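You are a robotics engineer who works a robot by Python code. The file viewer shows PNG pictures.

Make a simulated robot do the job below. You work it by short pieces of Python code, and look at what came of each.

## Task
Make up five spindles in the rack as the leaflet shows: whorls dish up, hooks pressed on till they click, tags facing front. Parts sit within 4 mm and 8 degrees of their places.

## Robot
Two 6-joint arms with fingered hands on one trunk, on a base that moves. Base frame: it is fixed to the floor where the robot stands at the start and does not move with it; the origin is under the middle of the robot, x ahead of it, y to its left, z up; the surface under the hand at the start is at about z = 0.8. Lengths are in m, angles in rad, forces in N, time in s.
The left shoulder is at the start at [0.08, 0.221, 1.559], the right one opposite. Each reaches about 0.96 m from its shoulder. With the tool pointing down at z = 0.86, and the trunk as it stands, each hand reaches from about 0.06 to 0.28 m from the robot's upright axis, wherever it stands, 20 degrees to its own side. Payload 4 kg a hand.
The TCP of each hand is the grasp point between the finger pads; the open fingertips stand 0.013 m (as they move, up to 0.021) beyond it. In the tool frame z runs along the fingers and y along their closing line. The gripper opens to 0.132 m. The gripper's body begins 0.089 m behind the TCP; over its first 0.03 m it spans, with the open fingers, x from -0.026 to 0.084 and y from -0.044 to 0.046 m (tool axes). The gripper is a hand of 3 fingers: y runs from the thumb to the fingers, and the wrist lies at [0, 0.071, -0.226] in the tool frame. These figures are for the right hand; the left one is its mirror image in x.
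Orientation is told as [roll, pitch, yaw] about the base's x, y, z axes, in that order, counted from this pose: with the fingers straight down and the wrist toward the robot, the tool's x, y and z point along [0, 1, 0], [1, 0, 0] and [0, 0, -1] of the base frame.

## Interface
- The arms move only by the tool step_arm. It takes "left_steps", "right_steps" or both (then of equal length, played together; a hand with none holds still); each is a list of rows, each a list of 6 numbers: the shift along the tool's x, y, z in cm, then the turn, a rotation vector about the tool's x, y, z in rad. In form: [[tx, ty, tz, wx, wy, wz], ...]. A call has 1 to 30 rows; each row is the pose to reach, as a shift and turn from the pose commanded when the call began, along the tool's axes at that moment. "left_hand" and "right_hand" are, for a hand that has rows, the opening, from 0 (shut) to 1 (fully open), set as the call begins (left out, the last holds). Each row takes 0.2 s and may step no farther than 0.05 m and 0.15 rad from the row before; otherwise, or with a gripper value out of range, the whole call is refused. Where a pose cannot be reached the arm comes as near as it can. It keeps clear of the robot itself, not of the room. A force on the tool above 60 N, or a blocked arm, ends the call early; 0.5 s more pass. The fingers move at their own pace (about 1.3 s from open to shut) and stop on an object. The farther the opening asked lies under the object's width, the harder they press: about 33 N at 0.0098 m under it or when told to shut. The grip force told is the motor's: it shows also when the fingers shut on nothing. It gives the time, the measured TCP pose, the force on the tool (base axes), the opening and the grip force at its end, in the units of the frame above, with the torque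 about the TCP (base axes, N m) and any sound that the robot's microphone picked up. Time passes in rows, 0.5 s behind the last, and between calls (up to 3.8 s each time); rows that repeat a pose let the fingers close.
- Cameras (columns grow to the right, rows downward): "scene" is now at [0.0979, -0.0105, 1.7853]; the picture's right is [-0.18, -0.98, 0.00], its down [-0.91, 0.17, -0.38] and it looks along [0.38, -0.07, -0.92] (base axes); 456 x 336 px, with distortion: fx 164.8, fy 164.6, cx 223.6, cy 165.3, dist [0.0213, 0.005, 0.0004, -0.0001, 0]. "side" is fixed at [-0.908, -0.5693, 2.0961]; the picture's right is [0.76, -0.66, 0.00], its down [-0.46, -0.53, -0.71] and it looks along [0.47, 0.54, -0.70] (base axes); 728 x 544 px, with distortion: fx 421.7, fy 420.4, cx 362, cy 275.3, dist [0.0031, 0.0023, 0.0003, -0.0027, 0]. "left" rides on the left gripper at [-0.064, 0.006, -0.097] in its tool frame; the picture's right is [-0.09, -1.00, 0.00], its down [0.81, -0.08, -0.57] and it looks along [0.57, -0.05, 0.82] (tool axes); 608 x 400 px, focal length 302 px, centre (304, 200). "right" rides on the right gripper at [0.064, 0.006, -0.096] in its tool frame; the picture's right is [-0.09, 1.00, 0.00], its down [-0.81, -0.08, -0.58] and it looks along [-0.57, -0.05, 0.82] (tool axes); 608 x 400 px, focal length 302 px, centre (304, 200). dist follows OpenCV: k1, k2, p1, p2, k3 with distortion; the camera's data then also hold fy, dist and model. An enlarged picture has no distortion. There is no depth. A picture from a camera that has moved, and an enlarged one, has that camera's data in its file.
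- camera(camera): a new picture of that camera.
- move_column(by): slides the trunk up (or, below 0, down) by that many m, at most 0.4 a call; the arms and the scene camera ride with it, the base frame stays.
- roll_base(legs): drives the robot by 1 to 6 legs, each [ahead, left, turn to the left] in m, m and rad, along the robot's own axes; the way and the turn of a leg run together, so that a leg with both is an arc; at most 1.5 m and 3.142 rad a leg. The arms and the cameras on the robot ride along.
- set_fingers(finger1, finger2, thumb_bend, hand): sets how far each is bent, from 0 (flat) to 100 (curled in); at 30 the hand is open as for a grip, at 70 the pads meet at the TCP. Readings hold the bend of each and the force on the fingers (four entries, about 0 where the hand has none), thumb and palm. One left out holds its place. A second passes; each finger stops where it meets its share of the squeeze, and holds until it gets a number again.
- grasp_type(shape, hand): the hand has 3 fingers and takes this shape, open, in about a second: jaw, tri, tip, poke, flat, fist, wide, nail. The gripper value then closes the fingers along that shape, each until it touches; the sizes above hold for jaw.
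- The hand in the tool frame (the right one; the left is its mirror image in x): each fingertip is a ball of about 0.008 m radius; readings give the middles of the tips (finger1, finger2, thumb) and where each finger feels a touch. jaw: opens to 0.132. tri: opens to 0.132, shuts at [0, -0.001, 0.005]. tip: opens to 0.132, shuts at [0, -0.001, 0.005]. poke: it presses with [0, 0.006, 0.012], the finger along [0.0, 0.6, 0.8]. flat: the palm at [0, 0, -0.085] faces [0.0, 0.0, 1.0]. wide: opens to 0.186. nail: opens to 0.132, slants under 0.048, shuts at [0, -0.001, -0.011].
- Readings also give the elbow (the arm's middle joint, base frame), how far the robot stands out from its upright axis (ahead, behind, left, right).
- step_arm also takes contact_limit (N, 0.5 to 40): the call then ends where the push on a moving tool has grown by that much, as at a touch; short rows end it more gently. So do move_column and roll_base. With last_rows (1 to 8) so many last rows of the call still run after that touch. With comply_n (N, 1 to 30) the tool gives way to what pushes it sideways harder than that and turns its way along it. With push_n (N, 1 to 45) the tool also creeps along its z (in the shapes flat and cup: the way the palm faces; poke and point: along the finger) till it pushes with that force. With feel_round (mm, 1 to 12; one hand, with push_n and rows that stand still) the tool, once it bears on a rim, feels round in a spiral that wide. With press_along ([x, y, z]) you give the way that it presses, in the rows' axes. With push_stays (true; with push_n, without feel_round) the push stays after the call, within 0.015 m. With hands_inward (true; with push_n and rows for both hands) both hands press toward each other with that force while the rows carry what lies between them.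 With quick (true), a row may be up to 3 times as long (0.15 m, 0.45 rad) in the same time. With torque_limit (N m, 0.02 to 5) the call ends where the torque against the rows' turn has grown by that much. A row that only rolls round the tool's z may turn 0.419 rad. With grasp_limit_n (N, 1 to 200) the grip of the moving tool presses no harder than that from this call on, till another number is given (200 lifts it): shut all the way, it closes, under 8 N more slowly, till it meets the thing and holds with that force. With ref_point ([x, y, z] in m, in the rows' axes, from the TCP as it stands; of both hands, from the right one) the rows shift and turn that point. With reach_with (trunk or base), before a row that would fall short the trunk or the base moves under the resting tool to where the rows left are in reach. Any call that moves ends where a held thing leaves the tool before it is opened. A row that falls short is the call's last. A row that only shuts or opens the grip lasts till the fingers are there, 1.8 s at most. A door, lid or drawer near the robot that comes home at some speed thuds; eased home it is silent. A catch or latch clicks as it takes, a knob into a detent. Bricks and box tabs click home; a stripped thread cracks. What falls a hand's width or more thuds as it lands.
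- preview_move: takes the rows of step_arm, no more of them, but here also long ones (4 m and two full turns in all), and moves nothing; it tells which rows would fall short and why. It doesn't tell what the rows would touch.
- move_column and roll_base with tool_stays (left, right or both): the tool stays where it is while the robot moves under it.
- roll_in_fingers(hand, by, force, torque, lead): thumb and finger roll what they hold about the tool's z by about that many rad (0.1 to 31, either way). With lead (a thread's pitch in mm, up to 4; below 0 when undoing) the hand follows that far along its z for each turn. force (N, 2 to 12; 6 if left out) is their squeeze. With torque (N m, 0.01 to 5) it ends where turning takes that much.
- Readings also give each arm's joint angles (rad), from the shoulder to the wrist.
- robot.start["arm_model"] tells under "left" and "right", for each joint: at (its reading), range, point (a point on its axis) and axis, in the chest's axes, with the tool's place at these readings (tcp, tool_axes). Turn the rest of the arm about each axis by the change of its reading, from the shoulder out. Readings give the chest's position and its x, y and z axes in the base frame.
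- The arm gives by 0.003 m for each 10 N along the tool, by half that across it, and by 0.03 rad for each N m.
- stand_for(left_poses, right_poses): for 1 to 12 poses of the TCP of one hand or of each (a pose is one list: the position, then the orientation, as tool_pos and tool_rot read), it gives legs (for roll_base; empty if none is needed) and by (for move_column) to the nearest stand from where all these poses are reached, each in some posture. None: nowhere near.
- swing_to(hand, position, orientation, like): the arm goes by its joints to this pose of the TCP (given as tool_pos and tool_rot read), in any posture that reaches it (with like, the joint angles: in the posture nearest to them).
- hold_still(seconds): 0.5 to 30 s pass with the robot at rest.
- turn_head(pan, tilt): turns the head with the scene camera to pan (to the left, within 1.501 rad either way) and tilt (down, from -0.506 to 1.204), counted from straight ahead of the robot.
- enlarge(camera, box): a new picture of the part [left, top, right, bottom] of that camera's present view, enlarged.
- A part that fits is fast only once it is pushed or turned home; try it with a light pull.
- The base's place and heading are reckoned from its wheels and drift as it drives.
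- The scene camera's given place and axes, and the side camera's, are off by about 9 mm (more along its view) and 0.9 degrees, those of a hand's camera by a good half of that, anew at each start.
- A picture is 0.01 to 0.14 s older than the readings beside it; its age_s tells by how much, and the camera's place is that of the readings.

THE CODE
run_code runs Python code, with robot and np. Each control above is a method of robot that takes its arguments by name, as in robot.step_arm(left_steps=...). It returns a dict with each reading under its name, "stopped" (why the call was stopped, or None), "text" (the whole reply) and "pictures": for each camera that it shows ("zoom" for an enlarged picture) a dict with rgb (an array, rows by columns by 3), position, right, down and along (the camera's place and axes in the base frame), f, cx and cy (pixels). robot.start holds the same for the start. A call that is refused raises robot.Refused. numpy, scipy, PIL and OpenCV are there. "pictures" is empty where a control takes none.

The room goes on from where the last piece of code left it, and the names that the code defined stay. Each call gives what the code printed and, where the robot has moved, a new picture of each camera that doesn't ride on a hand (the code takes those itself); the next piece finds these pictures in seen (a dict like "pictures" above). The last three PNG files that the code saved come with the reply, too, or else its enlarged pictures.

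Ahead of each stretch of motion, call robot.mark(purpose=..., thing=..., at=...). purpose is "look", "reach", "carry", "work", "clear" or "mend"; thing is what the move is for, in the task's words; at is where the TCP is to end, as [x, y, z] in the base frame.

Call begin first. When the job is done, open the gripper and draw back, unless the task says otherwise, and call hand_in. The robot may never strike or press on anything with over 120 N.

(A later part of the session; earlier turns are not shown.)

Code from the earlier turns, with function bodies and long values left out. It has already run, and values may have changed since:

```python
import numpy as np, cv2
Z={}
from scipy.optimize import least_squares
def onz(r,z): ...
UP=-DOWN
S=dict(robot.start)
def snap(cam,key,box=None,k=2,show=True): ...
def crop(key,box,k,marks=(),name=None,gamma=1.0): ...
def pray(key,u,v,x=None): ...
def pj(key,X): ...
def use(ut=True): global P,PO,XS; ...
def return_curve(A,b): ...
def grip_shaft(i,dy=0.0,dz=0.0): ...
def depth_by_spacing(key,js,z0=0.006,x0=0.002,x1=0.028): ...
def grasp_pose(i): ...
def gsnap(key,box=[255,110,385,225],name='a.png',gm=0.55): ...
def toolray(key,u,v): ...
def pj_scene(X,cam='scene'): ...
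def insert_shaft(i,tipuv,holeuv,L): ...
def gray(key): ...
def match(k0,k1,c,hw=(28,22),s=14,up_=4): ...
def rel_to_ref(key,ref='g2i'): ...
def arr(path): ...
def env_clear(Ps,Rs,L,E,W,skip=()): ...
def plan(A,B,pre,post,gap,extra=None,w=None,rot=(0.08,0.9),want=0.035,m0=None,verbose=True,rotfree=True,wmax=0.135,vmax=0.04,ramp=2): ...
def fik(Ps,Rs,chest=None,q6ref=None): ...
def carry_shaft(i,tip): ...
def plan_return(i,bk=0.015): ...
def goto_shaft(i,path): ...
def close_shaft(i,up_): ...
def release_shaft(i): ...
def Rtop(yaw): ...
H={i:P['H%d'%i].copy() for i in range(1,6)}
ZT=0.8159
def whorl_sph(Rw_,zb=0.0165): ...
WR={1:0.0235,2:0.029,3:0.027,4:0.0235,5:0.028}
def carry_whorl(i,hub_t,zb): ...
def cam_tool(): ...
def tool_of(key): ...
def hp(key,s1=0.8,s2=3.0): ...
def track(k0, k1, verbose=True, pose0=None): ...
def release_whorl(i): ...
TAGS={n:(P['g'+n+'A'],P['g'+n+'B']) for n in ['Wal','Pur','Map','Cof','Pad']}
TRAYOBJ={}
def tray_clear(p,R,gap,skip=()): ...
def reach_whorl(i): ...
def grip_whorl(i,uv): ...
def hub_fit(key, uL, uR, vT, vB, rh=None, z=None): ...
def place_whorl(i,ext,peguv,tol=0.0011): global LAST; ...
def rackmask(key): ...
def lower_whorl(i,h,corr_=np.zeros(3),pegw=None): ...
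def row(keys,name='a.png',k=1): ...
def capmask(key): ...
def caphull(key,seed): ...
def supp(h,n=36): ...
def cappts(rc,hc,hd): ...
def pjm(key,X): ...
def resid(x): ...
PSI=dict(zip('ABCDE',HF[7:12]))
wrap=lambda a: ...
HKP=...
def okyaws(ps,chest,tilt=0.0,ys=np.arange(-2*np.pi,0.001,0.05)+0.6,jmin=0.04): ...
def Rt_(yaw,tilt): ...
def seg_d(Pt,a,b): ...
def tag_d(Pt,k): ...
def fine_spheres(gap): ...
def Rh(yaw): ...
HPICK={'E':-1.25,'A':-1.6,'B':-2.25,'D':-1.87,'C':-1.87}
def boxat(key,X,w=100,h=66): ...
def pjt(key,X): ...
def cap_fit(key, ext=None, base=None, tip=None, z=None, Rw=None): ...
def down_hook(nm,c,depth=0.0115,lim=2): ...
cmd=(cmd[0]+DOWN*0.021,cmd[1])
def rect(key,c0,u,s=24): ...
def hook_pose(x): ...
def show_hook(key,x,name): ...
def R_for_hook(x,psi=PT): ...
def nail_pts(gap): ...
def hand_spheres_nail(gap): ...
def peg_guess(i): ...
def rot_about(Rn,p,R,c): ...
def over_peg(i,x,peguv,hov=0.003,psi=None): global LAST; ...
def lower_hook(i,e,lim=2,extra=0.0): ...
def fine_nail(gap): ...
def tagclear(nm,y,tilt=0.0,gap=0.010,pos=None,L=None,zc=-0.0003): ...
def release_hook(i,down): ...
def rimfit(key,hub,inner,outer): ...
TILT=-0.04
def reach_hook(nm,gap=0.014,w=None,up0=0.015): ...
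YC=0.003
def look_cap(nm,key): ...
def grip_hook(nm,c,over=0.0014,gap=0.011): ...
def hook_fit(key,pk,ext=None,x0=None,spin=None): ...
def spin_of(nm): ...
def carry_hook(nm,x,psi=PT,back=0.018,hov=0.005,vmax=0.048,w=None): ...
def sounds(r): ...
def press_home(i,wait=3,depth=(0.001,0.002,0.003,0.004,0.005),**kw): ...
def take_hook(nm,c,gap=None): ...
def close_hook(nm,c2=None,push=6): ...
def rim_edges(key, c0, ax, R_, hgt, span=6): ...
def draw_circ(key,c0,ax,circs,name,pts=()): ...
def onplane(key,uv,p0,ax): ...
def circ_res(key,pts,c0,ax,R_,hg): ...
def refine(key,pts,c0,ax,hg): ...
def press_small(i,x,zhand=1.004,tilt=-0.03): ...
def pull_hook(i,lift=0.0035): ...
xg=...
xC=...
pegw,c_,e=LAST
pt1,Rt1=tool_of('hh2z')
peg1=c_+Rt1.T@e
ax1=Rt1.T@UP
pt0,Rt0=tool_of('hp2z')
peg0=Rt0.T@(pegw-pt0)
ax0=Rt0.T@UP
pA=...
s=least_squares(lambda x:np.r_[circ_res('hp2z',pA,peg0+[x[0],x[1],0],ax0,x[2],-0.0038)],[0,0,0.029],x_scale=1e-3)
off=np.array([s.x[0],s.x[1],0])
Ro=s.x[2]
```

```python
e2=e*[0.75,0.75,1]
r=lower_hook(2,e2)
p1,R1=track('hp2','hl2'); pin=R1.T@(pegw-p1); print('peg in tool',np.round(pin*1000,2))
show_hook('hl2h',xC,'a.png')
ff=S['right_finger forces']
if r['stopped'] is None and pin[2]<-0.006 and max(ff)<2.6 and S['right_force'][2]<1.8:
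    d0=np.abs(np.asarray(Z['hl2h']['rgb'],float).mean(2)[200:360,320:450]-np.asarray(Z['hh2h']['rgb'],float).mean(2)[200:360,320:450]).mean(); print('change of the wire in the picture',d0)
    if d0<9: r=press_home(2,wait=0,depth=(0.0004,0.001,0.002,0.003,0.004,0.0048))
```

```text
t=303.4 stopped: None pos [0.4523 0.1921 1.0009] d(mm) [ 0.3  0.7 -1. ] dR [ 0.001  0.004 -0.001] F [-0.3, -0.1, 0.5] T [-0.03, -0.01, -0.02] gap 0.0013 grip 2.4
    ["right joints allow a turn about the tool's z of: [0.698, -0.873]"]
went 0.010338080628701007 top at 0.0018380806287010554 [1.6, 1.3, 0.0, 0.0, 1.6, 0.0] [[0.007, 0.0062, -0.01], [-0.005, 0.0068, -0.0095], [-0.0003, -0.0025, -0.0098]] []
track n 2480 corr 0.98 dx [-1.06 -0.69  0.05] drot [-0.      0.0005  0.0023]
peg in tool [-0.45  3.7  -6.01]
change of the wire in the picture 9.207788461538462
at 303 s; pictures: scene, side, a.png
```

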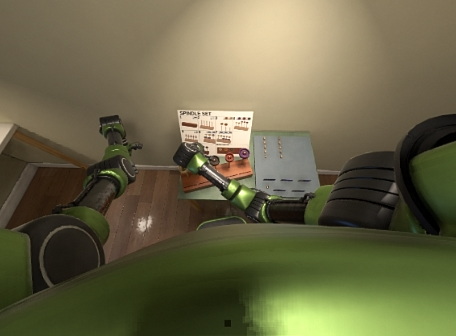

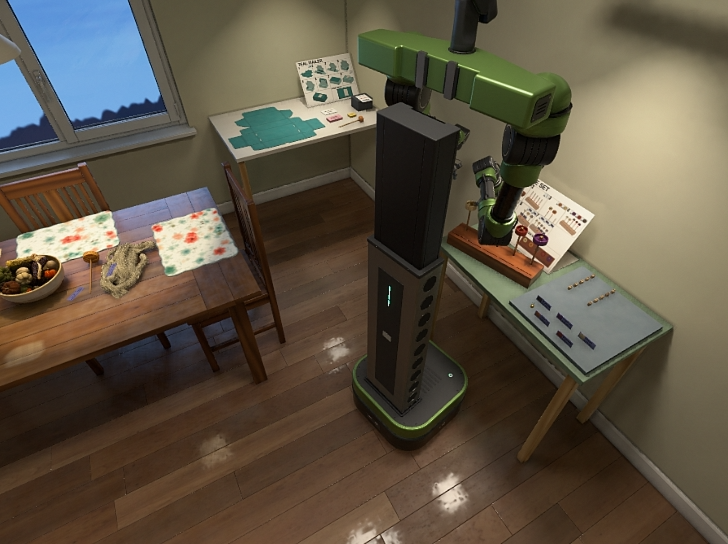

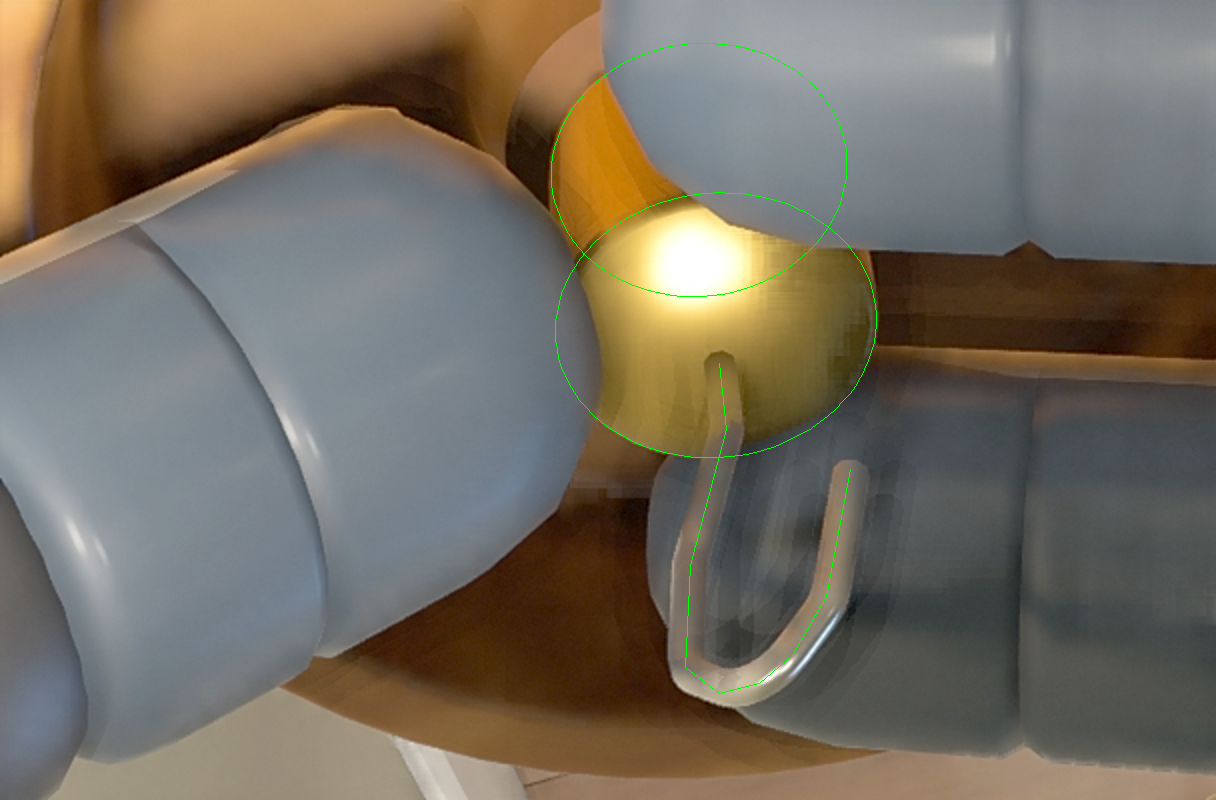

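```python
r=press_home(2,wait=0,depth=(0.001,0.002,0.003,0.004,0.005,0.006))
if sounds(r): pull_hook(2)
```

```text
t=304.9 stopped: None pos [0.4531 0.1915 0.9986] d(mm) [1.1 0.1 2.7] dR [ 0.001  0.004 -0.001] F [-0.4, -0.1, 6.3] T [0.02, 0.11, 0.0] gap 0.0003 grip 4.8
    ["right joints allow a turn about the tool's z of: [0.873, -0.873]", 'heard: snap']
went 0.006000000000000005 [5.8, 4.4, 0.0, 0.0, 5.0, 0.0] [[0.0059, 0.0054, -0.0109], [-0.0061, 0.004, -0.0113], [0.0002, -0.0023, -0.0115]] ['heard: snap']
t=305.9 stopped: None pos [0.4521 0.1906 1.0031] d(mm) [ 0.1 -0.8  0.9] dR [ 0.001  0.004 -0.001] F [0.1, -0.9, 0.4] T [-0.03, -0.01, 0.0] gap 0.0001 grip 2.7
    ["right joints allow a turn about the tool's z of: [0.698, -0.873]"]
[2.7, 2.3, 0.1, 0.1, 3.0, 0.0] [[0.0063, 0.0059, -0.01], [-0.0061, 0.0059, -0.0106], [-0.0007, -0.0017, -0.0105]] rose 0.0045000000000000595
at 306 s; pictures: scene, side, a.png, b.png
```

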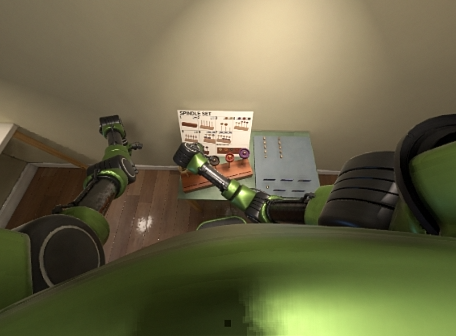

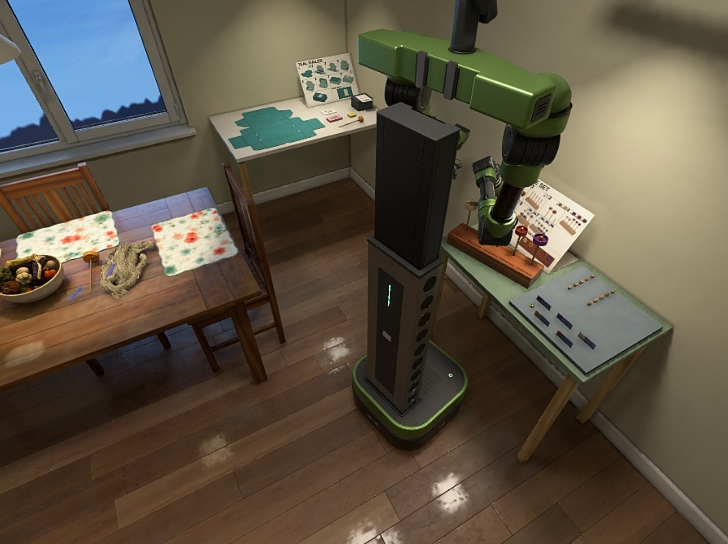

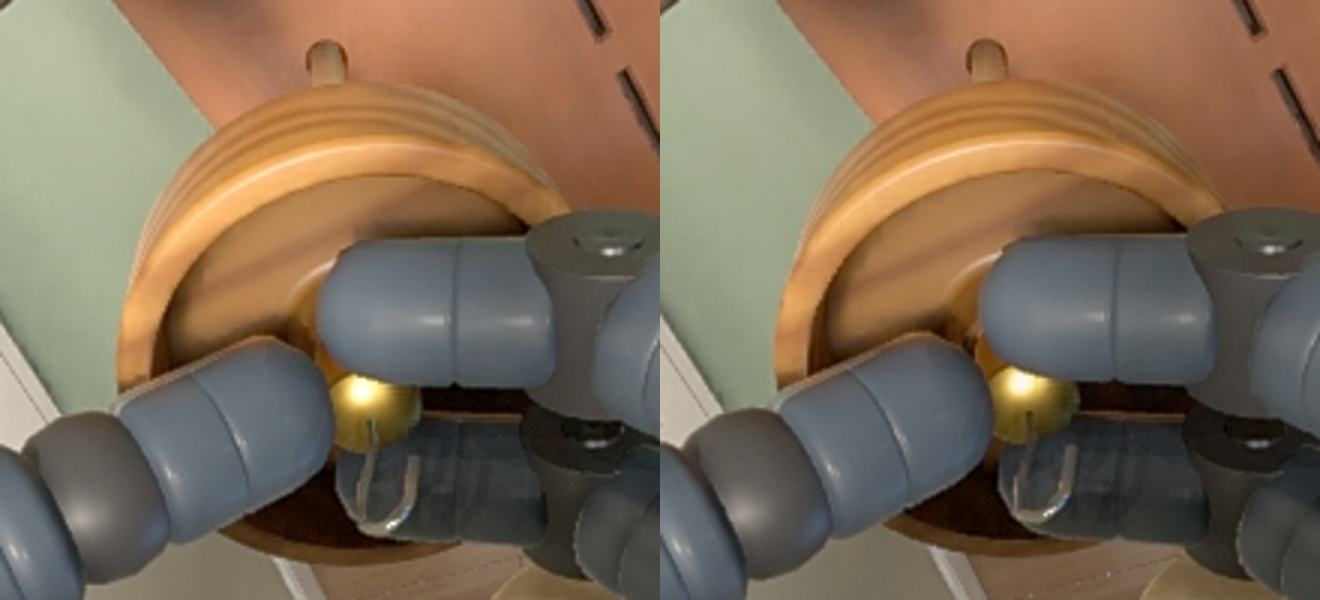

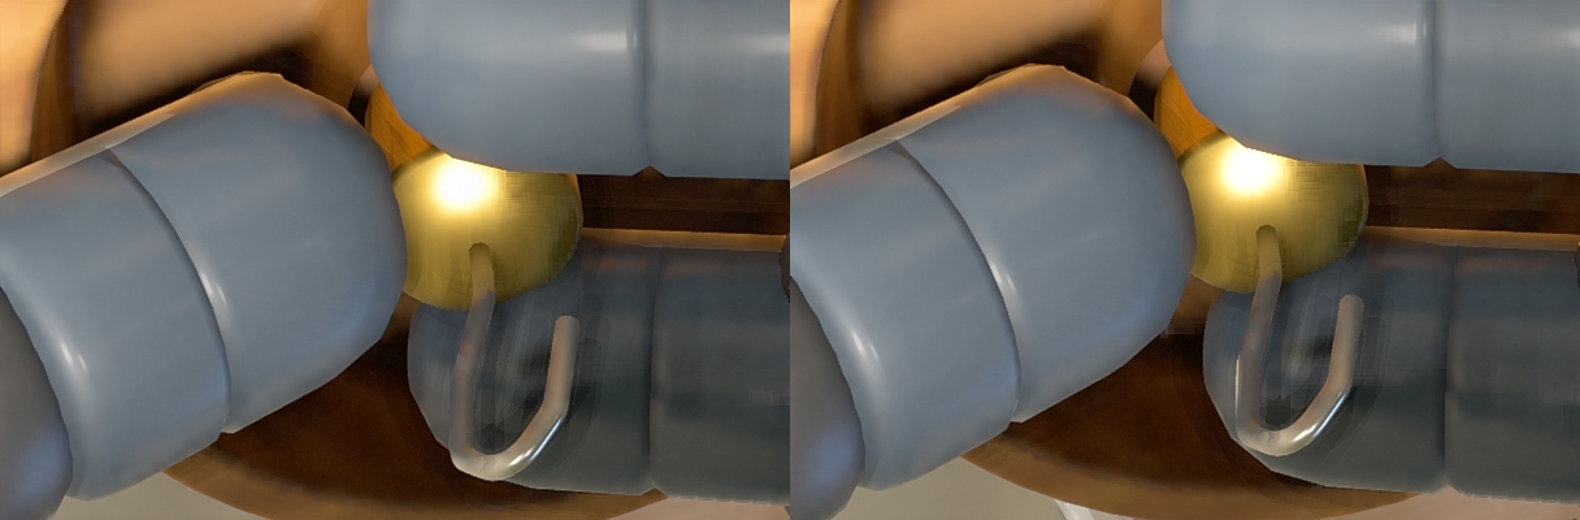

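```python
WR[2]=0.0297
release_hook(2,0.0018)
snap('right','hr2',k=2,show=False); snap('right','hr2z',boxat('hr2',H[2]*[1,1,0]+UP*1.005,200,132),k=2,show=False); crop('hr2z',(0,0,608,400),2,[],'a.png',gamma=0.7)
HPICK['B']=1.72; HKP['B']=np.array([0.3035,-0.1763,ZT])
reach_hook('B',gap=0.014)
```

```text
t=306.4 stopped: None pos [0.453  0.1919 1.0012] d(mm) [1.  0.5 0.8] dR [ 0.001  0.004 -0.001] F [0.1, 0.7, -0.5] T [0.0, 0.01, -0.03] gap 0.0001 grip 2.6
    ["right joints allow a turn about the tool's z of: [0.698, -0.873]"]
t=307.9 stopped: None pos [0.453  0.1912 1.0399] d(mm) [ 1.  -0.2 -0.5] dR [ 0.002  0.    -0.003] F [0.0, -0.1, -0.2] T [0.02, -0.01, 0.0] gap 0.0131 grip 0.0
    ["right joints allow a turn about the tool's z of: [0.698, -0.873]"]
rows 13 elbow 0.019 jm 0.29 dq 0.14 qend [ 0.18 -0.38 -0.    1.71 -0.67 -1.18 -1.68] {'trayparts': 0.041, 'sp2': 0.052, 'sp3': 0.041, 'sp4': 0.042, 'sp5': 0.049}
t=310.9 stopped: None pos [ 0.3025 -0.1793  0.8526] d(mm) [-1.4 -0.   0.7] dR [ 0.005  0.004 -0.002] F [-0.1, 0.3, 0.5] T [0.0, 0.01, 0.02] gap 0.0145 grip 0.0
    ["right joints allow a turn about the tool's z of: [1.571, -0.698]"]
ext 421.0 715.0 197.0 555.0
at 311 s; pictures: scene, side, a.png, haB.png, haBz.png
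```

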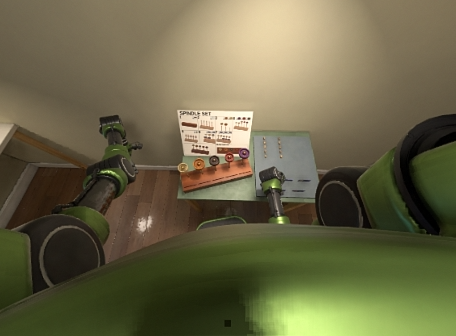

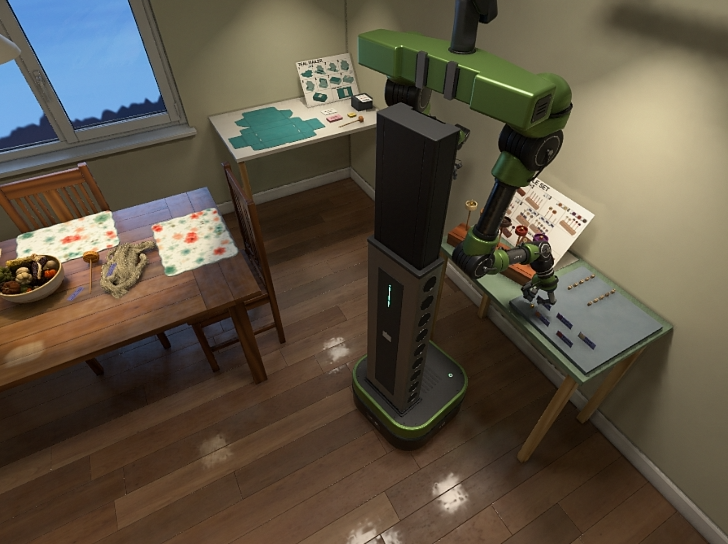

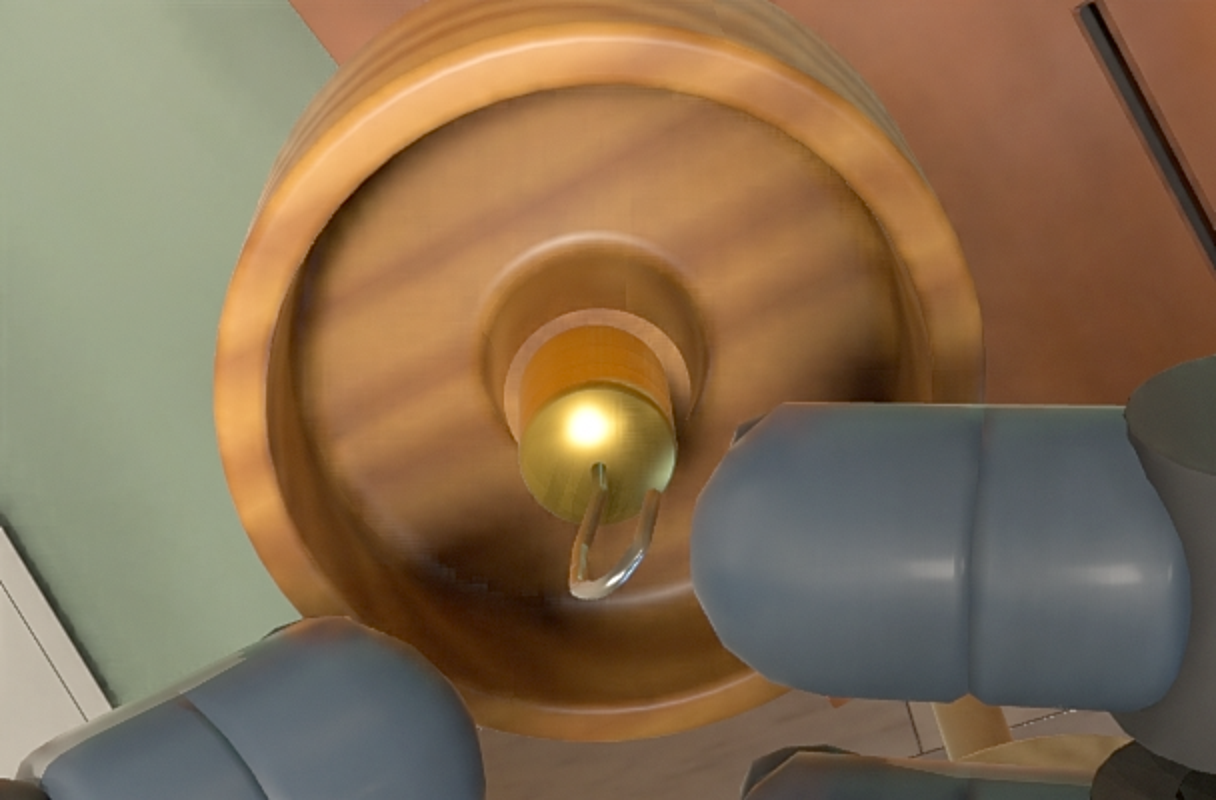

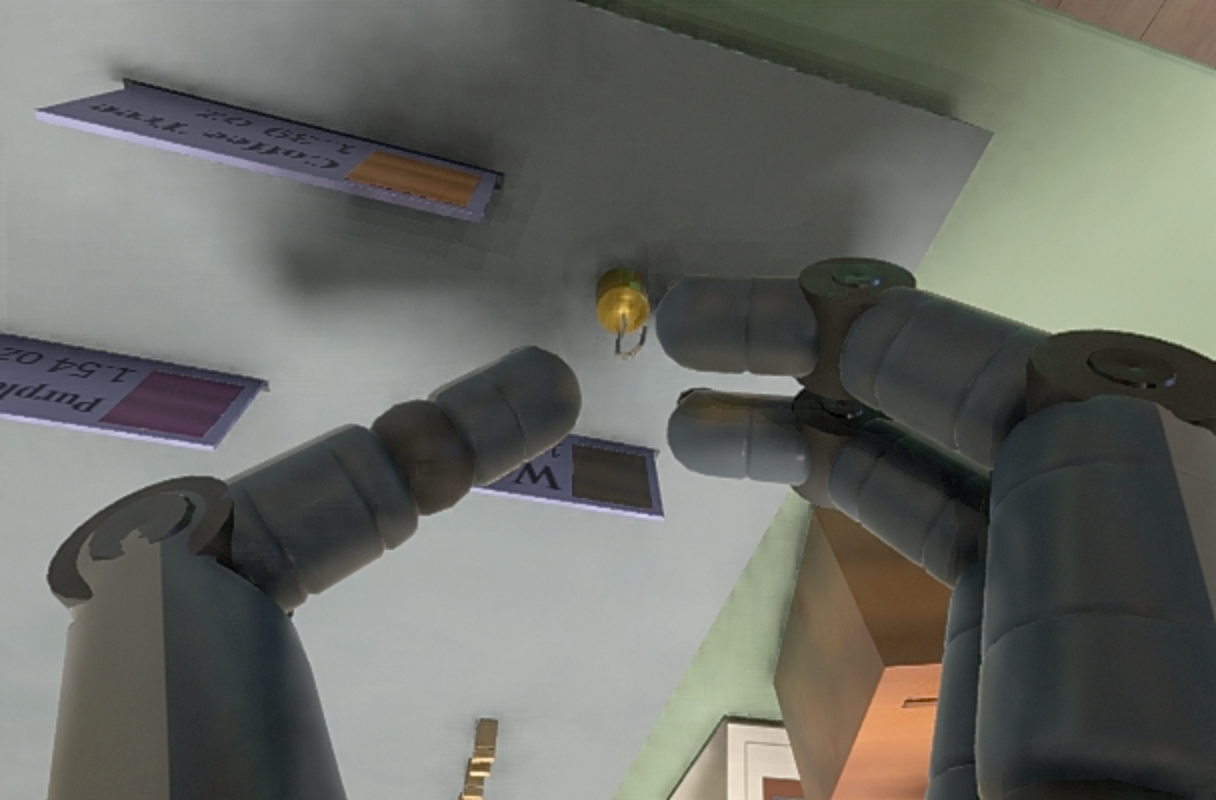

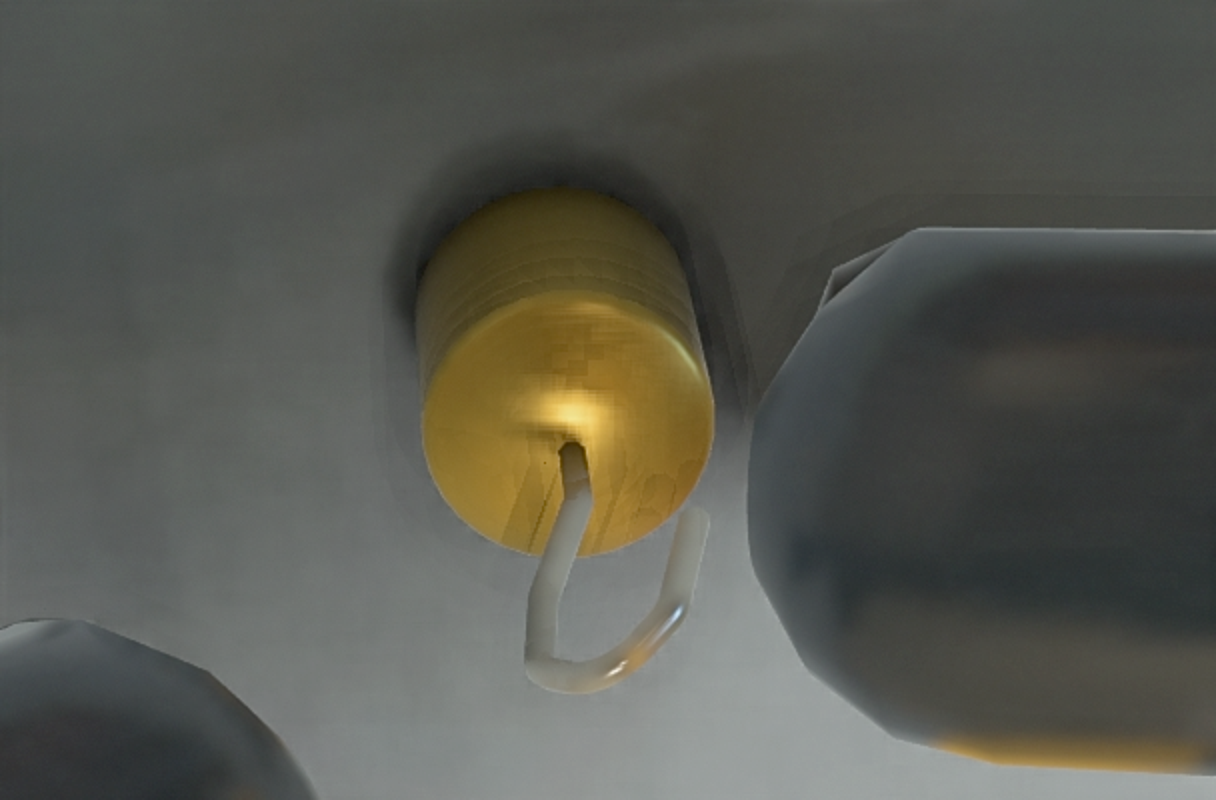

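```python
c,ps,e=cap_fit('haBz',(415,715,186,557),(572,452),(694,518)); V=Rtop(HPICK['B']); print(c,V.T@c,ps,PSI['B'],e); PSI['B']=ps
pt,Rt=tool_of('haB'); capw=pt+c; print('cap',capw)
print('Cof',onz(pray('haB',481,218),0.843),onz(pray('haB',37,114),0.843),TAGS['Cof'],'Wal',onz(pray('haB',663,517),0.843),TAGS['Wal'][0])
tc=tagclear('B',HPICK['B'],TILT,0.014,pos=capw*[1,1,0]+UP*ZT)[:2]; print(tc)
snap('right','tgC1',[215,70,265,120],k=1,show=False); snap('right','tgC2',[10,30,75,75],k=1,show=False)
if tc[1]>0.005:
    c2=grip_hook('B',c,gap=None,over=0.0018); crop('hdB',(0,0,608,400),2,[],'a.png',gamma=0.6); v_=V.T@c2
    if abs(v_[0])<0.0012 and abs(v_[1]-YC)<0.0014: close_hook('B',None,push=7)
```

```text
[ 0.0026  0.0017 -0.036 ] [-0.0028  0.0013  0.036 ] 2.152124755195982 2.127310762902918 [ 1.7 -1.3 -1.7 -0.1 -0.3  1.7  0.  -0. ]
cap [ 0.306  -0.1778  0.8166]
Cof [ 0.2806 -0.2054  0.843 ] [ 0.2661 -0.2733  0.843 ] (array([ 0.2808, -0.2048,  0.8427]), array([ 0.2659, -0.2732,  0.8429])) Wal [ 0.3551 -0.1659  0.843 ] [ 0.3558 -0.1643  0.8426]
('Wal', np.float64(0.016935322708770687))
t=313.5 stopped: None pos [ 0.3056 -0.1803  0.8159] d(mm) [-0.8  0.3  1.4] dR [-0.     0.003 -0.002] F [-0.2, -1.9, 3.4] T [-0.05, 0.02, -0.01] gap 0.0142 grip 0.0
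    ["right joints allow a turn about the tool's z of: [5.061, -0.698]"]
[None, None, [-0.0009, -0.0141, -0.0024]] [0.0, 0.0, 0.0, 0.0, 3.9, 0.0]
cap now [ 0.   3.3 -0.3] [-1.1  1.   0.1]
t=316.0 stopped: None pos [ 0.3068 -0.1808  0.8147] d(mm) [ 0.5 -0.2  2. ] dR [-0.     0.003 -0.002] F [-1.1, -1.7, 6.5] T [-0.01, -0.03, 0.02] gap 0.0046 grip 3.1
    ["right joints allow a turn about the tool's z of: [5.061, -0.698]"]
[[0.0045, 0.0056, -0.0106], [-0.0066, 0.005, -0.0107], [-0.0014, -0.0047, -0.006]] [1.8, 1.7, 0.1, 0.1, 7.1, 0.0] [[0.0117, 0.0083, -0.0108], [-0.012, 0.0093, -0.0105], [0.0001, -0.0102, -0.0134]]
at 316 s; pictures: scene, side, a.png, hgB.png
```

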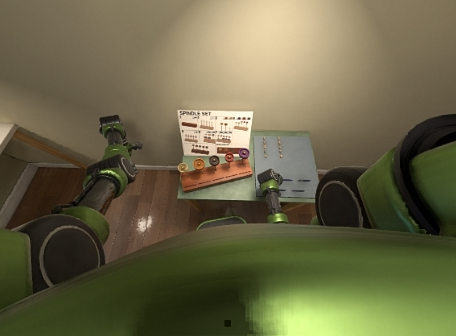

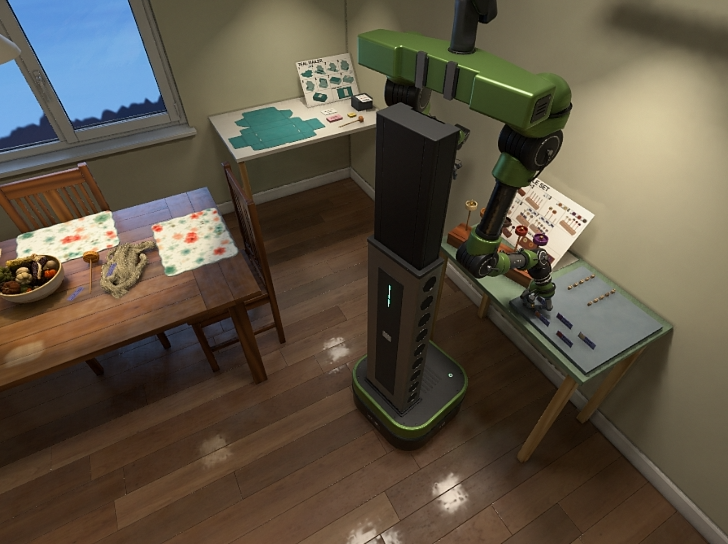

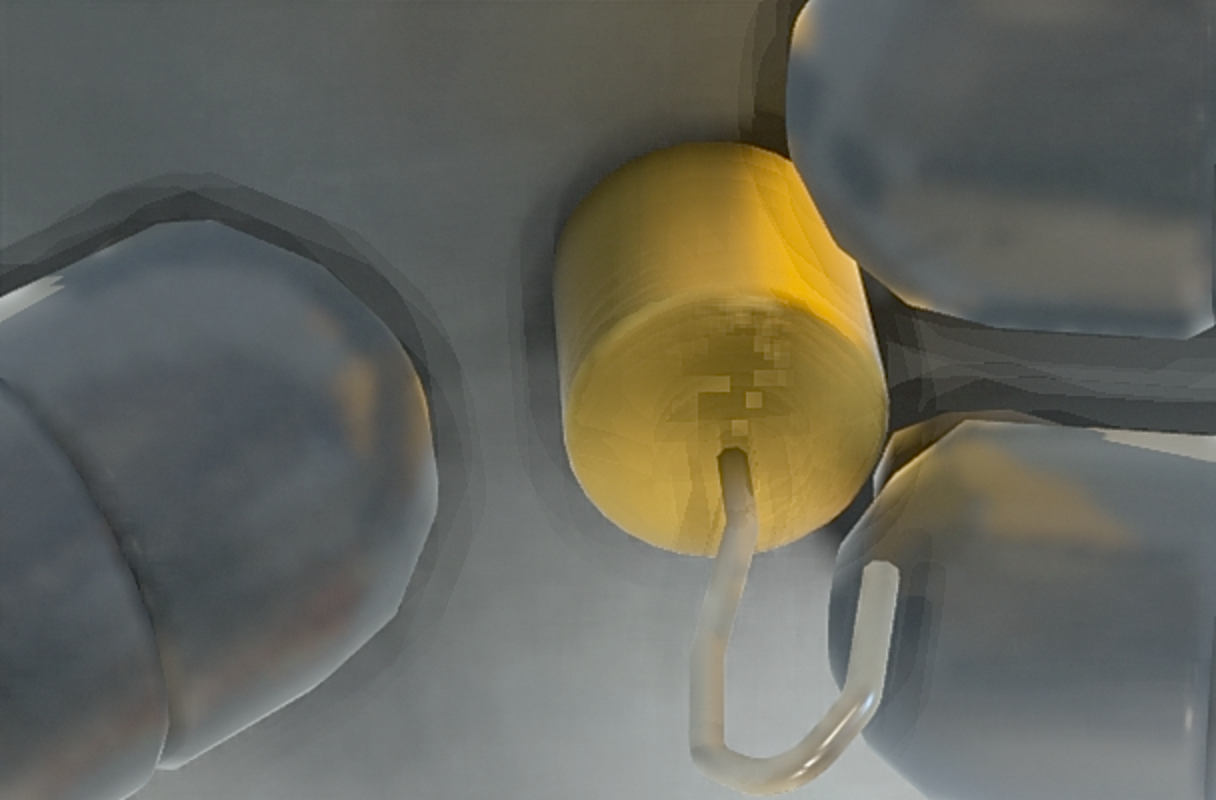

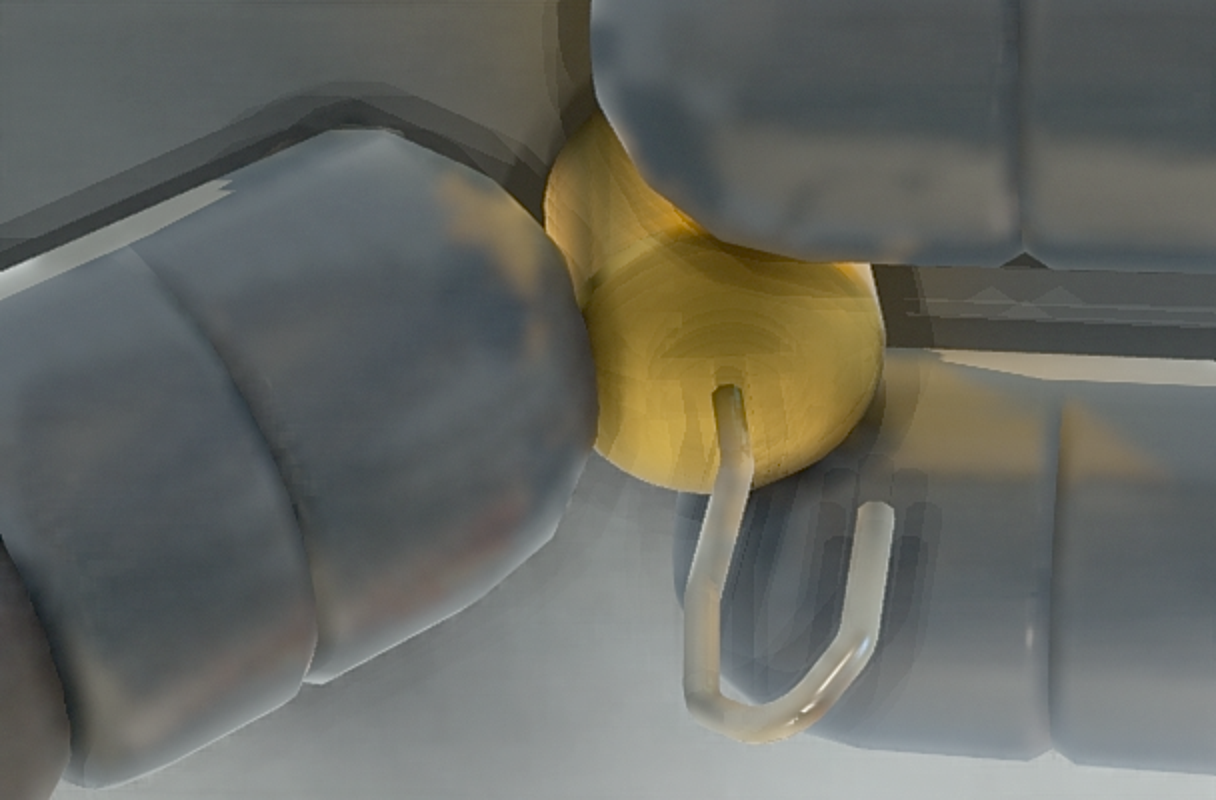

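```python
xg=hook_fit('hgB',dict(base=(728,395),kink=(738,466),knee=(703,595),sh=(703,693),tip=(876,513)),(544,886,None,493),spin=spin_of('B')); print('true up',cmd[1].T@UP)
del TRAYOBJ['hookB']
xB=np.array([-0.0002,0.0036,0.0,-0.035,0,xg[5]])
carry_hook('B',xB)
```

```text
bottom [-0.26  2.9  -1.79] up [ 0.007  0.044 -0.999] open [0.43 0.9  0.04] res [-1.1  1.2 -0.2 -1.2 -0.2  0.8 -0.7  2.4  2.4 -1.3  1.8 -2.1 -0.6  0.2 -0.5]
true up [-0.0001  0.0398 -0.9992]
rows 12 elbow 0.021 jm 0.39 dq 0.15 qend [-0.65  0.04  0.    1.79 -0.61 -1.43 -2.15] {'sp2': 0.051, 'sp3': 0.032, 'sp4': 0.036, 'sp5': 0.045}
t=319.7 stopped: None pos [0.4645 0.128  1.0151] d(mm) [ 0.9  1.2 -0.8] dR [-0.001 -0.001  0.004] F [-0.1, -0.6, -0.5] T [0.02, 0.01, -0.01] gap 0.0034 grip 2.0
    ["right joints allow a turn about the tool's z of: [0.873, -0.698]"]
[1.1, 1.2, 0.0, 0.0, 1.2, 0.1] [[0.0047, 0.0046, -0.0115], [-0.0063, 0.0058, -0.0112], [-0.001, -0.0035, -0.011]]
at 320 s; pictures: scene, side, a.png, b.png
```

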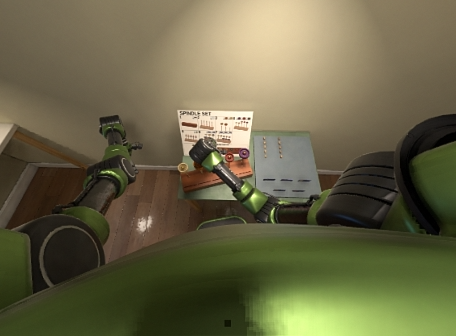

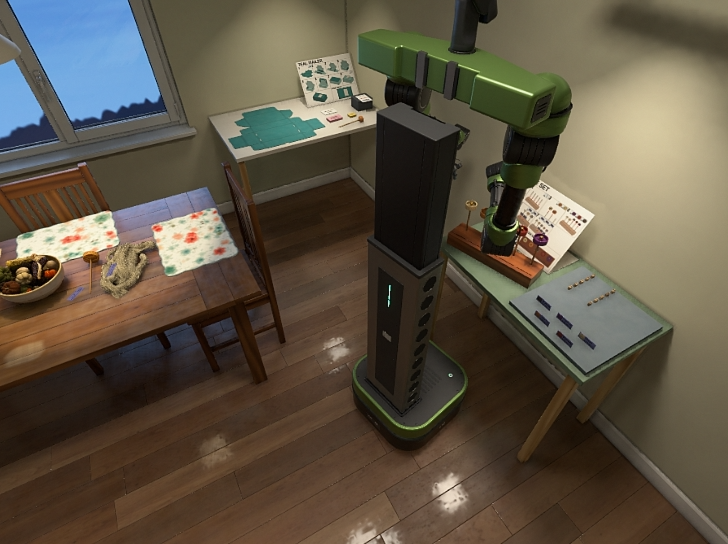

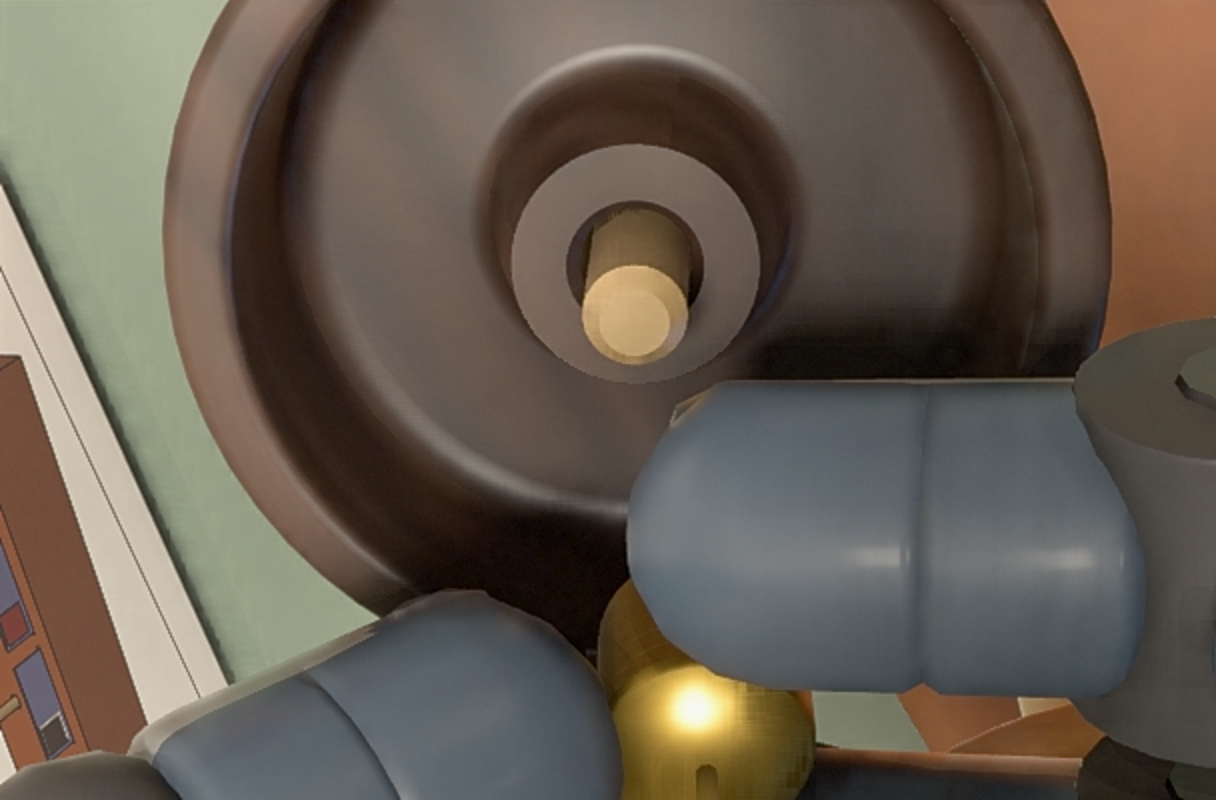

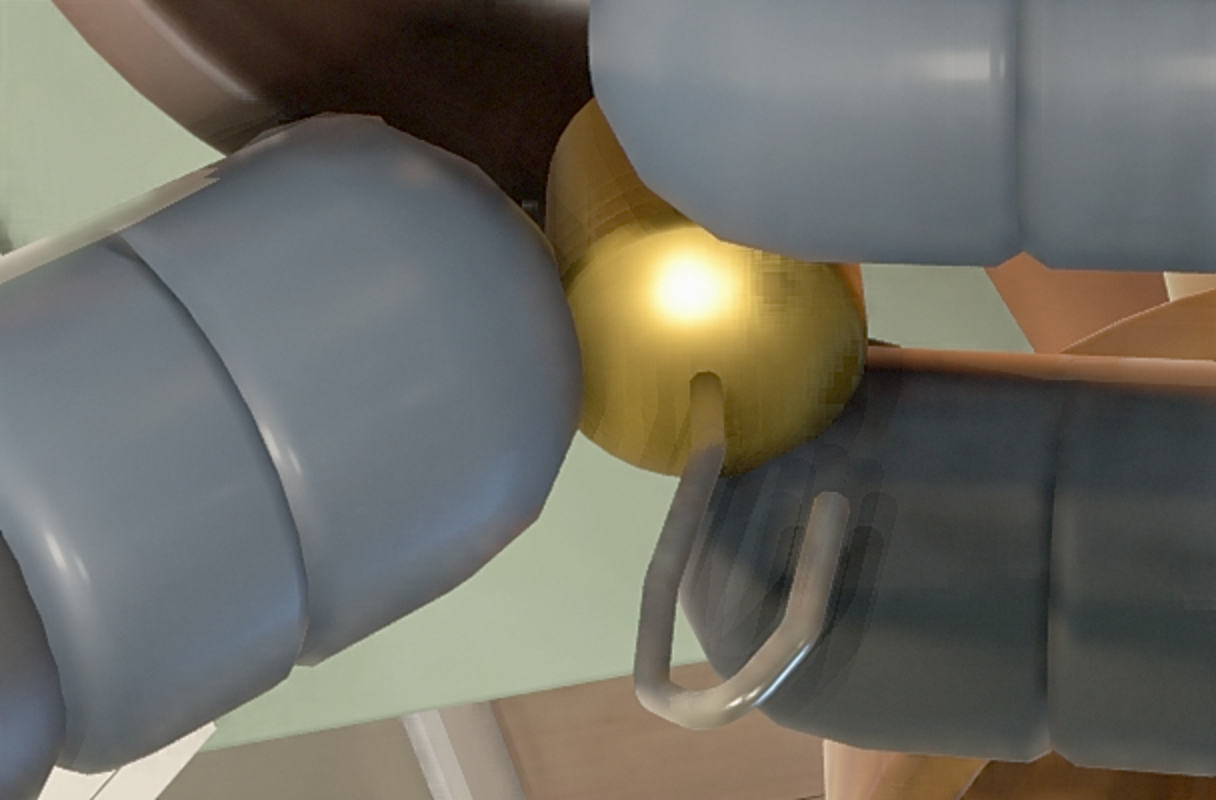

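```python
xB=hook_fit('hp3h',dict(base=(706,383),kink=(709,452),knee=(661,582),sh=(653,682),tip=(832,503)),(545,868,None,478),spin=xg[5])
over_peg(3,xB,(634,323))
pegw,c_,e=LAST
snap('right','hh3z',[225,75,415,240],k=2,show=False)
pt1,Rt1=tool_of('hh3z'); peg1=c_+Rt1.T@e; ax1=Rt1.T@UP
pt0,Rt0=tool_of('hp3z'); peg0=Rt0.T@(pegw-pt0); ax0=Rt0.T@UP
pA=refine('hp3z',[(163,230),(172,130),(200,40),(185,390),(240,495),(310,570),(370,610),(1112,230),(1100,130),(1106,330)],peg0,ax0,-0.0035)
s=least_squares(lambda x:np.r_[circ_res('hp3z',pA,peg0+[x[0],x[1],0],ax0,x[2],-0.0038)],[0,0,0.027],x_scale=1e-3); print(s.x*1000,np.round(s.fun,2)); off=np.array([s.x[0],s.x[1],0]); Ro=s.x[2]
draw_circ('hh3z',peg1+off,ax1,[(Ro,-0.0038)],'a.png')
```

```text
bottom [-0.28  3.08 -0.76] up [ 0.001 -0.021 -1.   ] open [ 0.46  0.89 -0.02] res [ 0.7  0.5  0.4 -0.7  1.5  0.5 -2.2  1.2  1.2 -0.7 -1.2 -0.4 -0.4 -0.7 -1. ]
peg [0.4566 0.113  1.0088] lean [2.9 1.4] in tool [16.3  0.8  7.5]
level by [0.004  0.0133 0.    ]
t=320.8 stopped: None pos [0.46   0.1118 1.0104] d(mm) [ 0.3  0.8 -0.3] dR [-0.004 -0.004  0.004] F [0.1, 0.2, 0.2] T [0.0, -0.01, -0.05] gap 0.0034 grip 1.7
    ["right joints allow a turn about the tool's z of: [0.873, -0.698]"]
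track n 2458 corr 0.98 dx [ 0.34  0.91 -0.03] drot [ 0.0007 -0.0002  0.003 ]
peg - cap (base, mm) [-0.15 -2.04 -2.3 ] tool [ 1.95 -0.55  2.32]
[-0.039  -0.1093 27.6277] [ 0.01  0.01  0.   -0.01  0.02 -0.   -0.03  0.   -0.07  0.07]
at 321 s; pictures: scene, side, b.png, a.png
```

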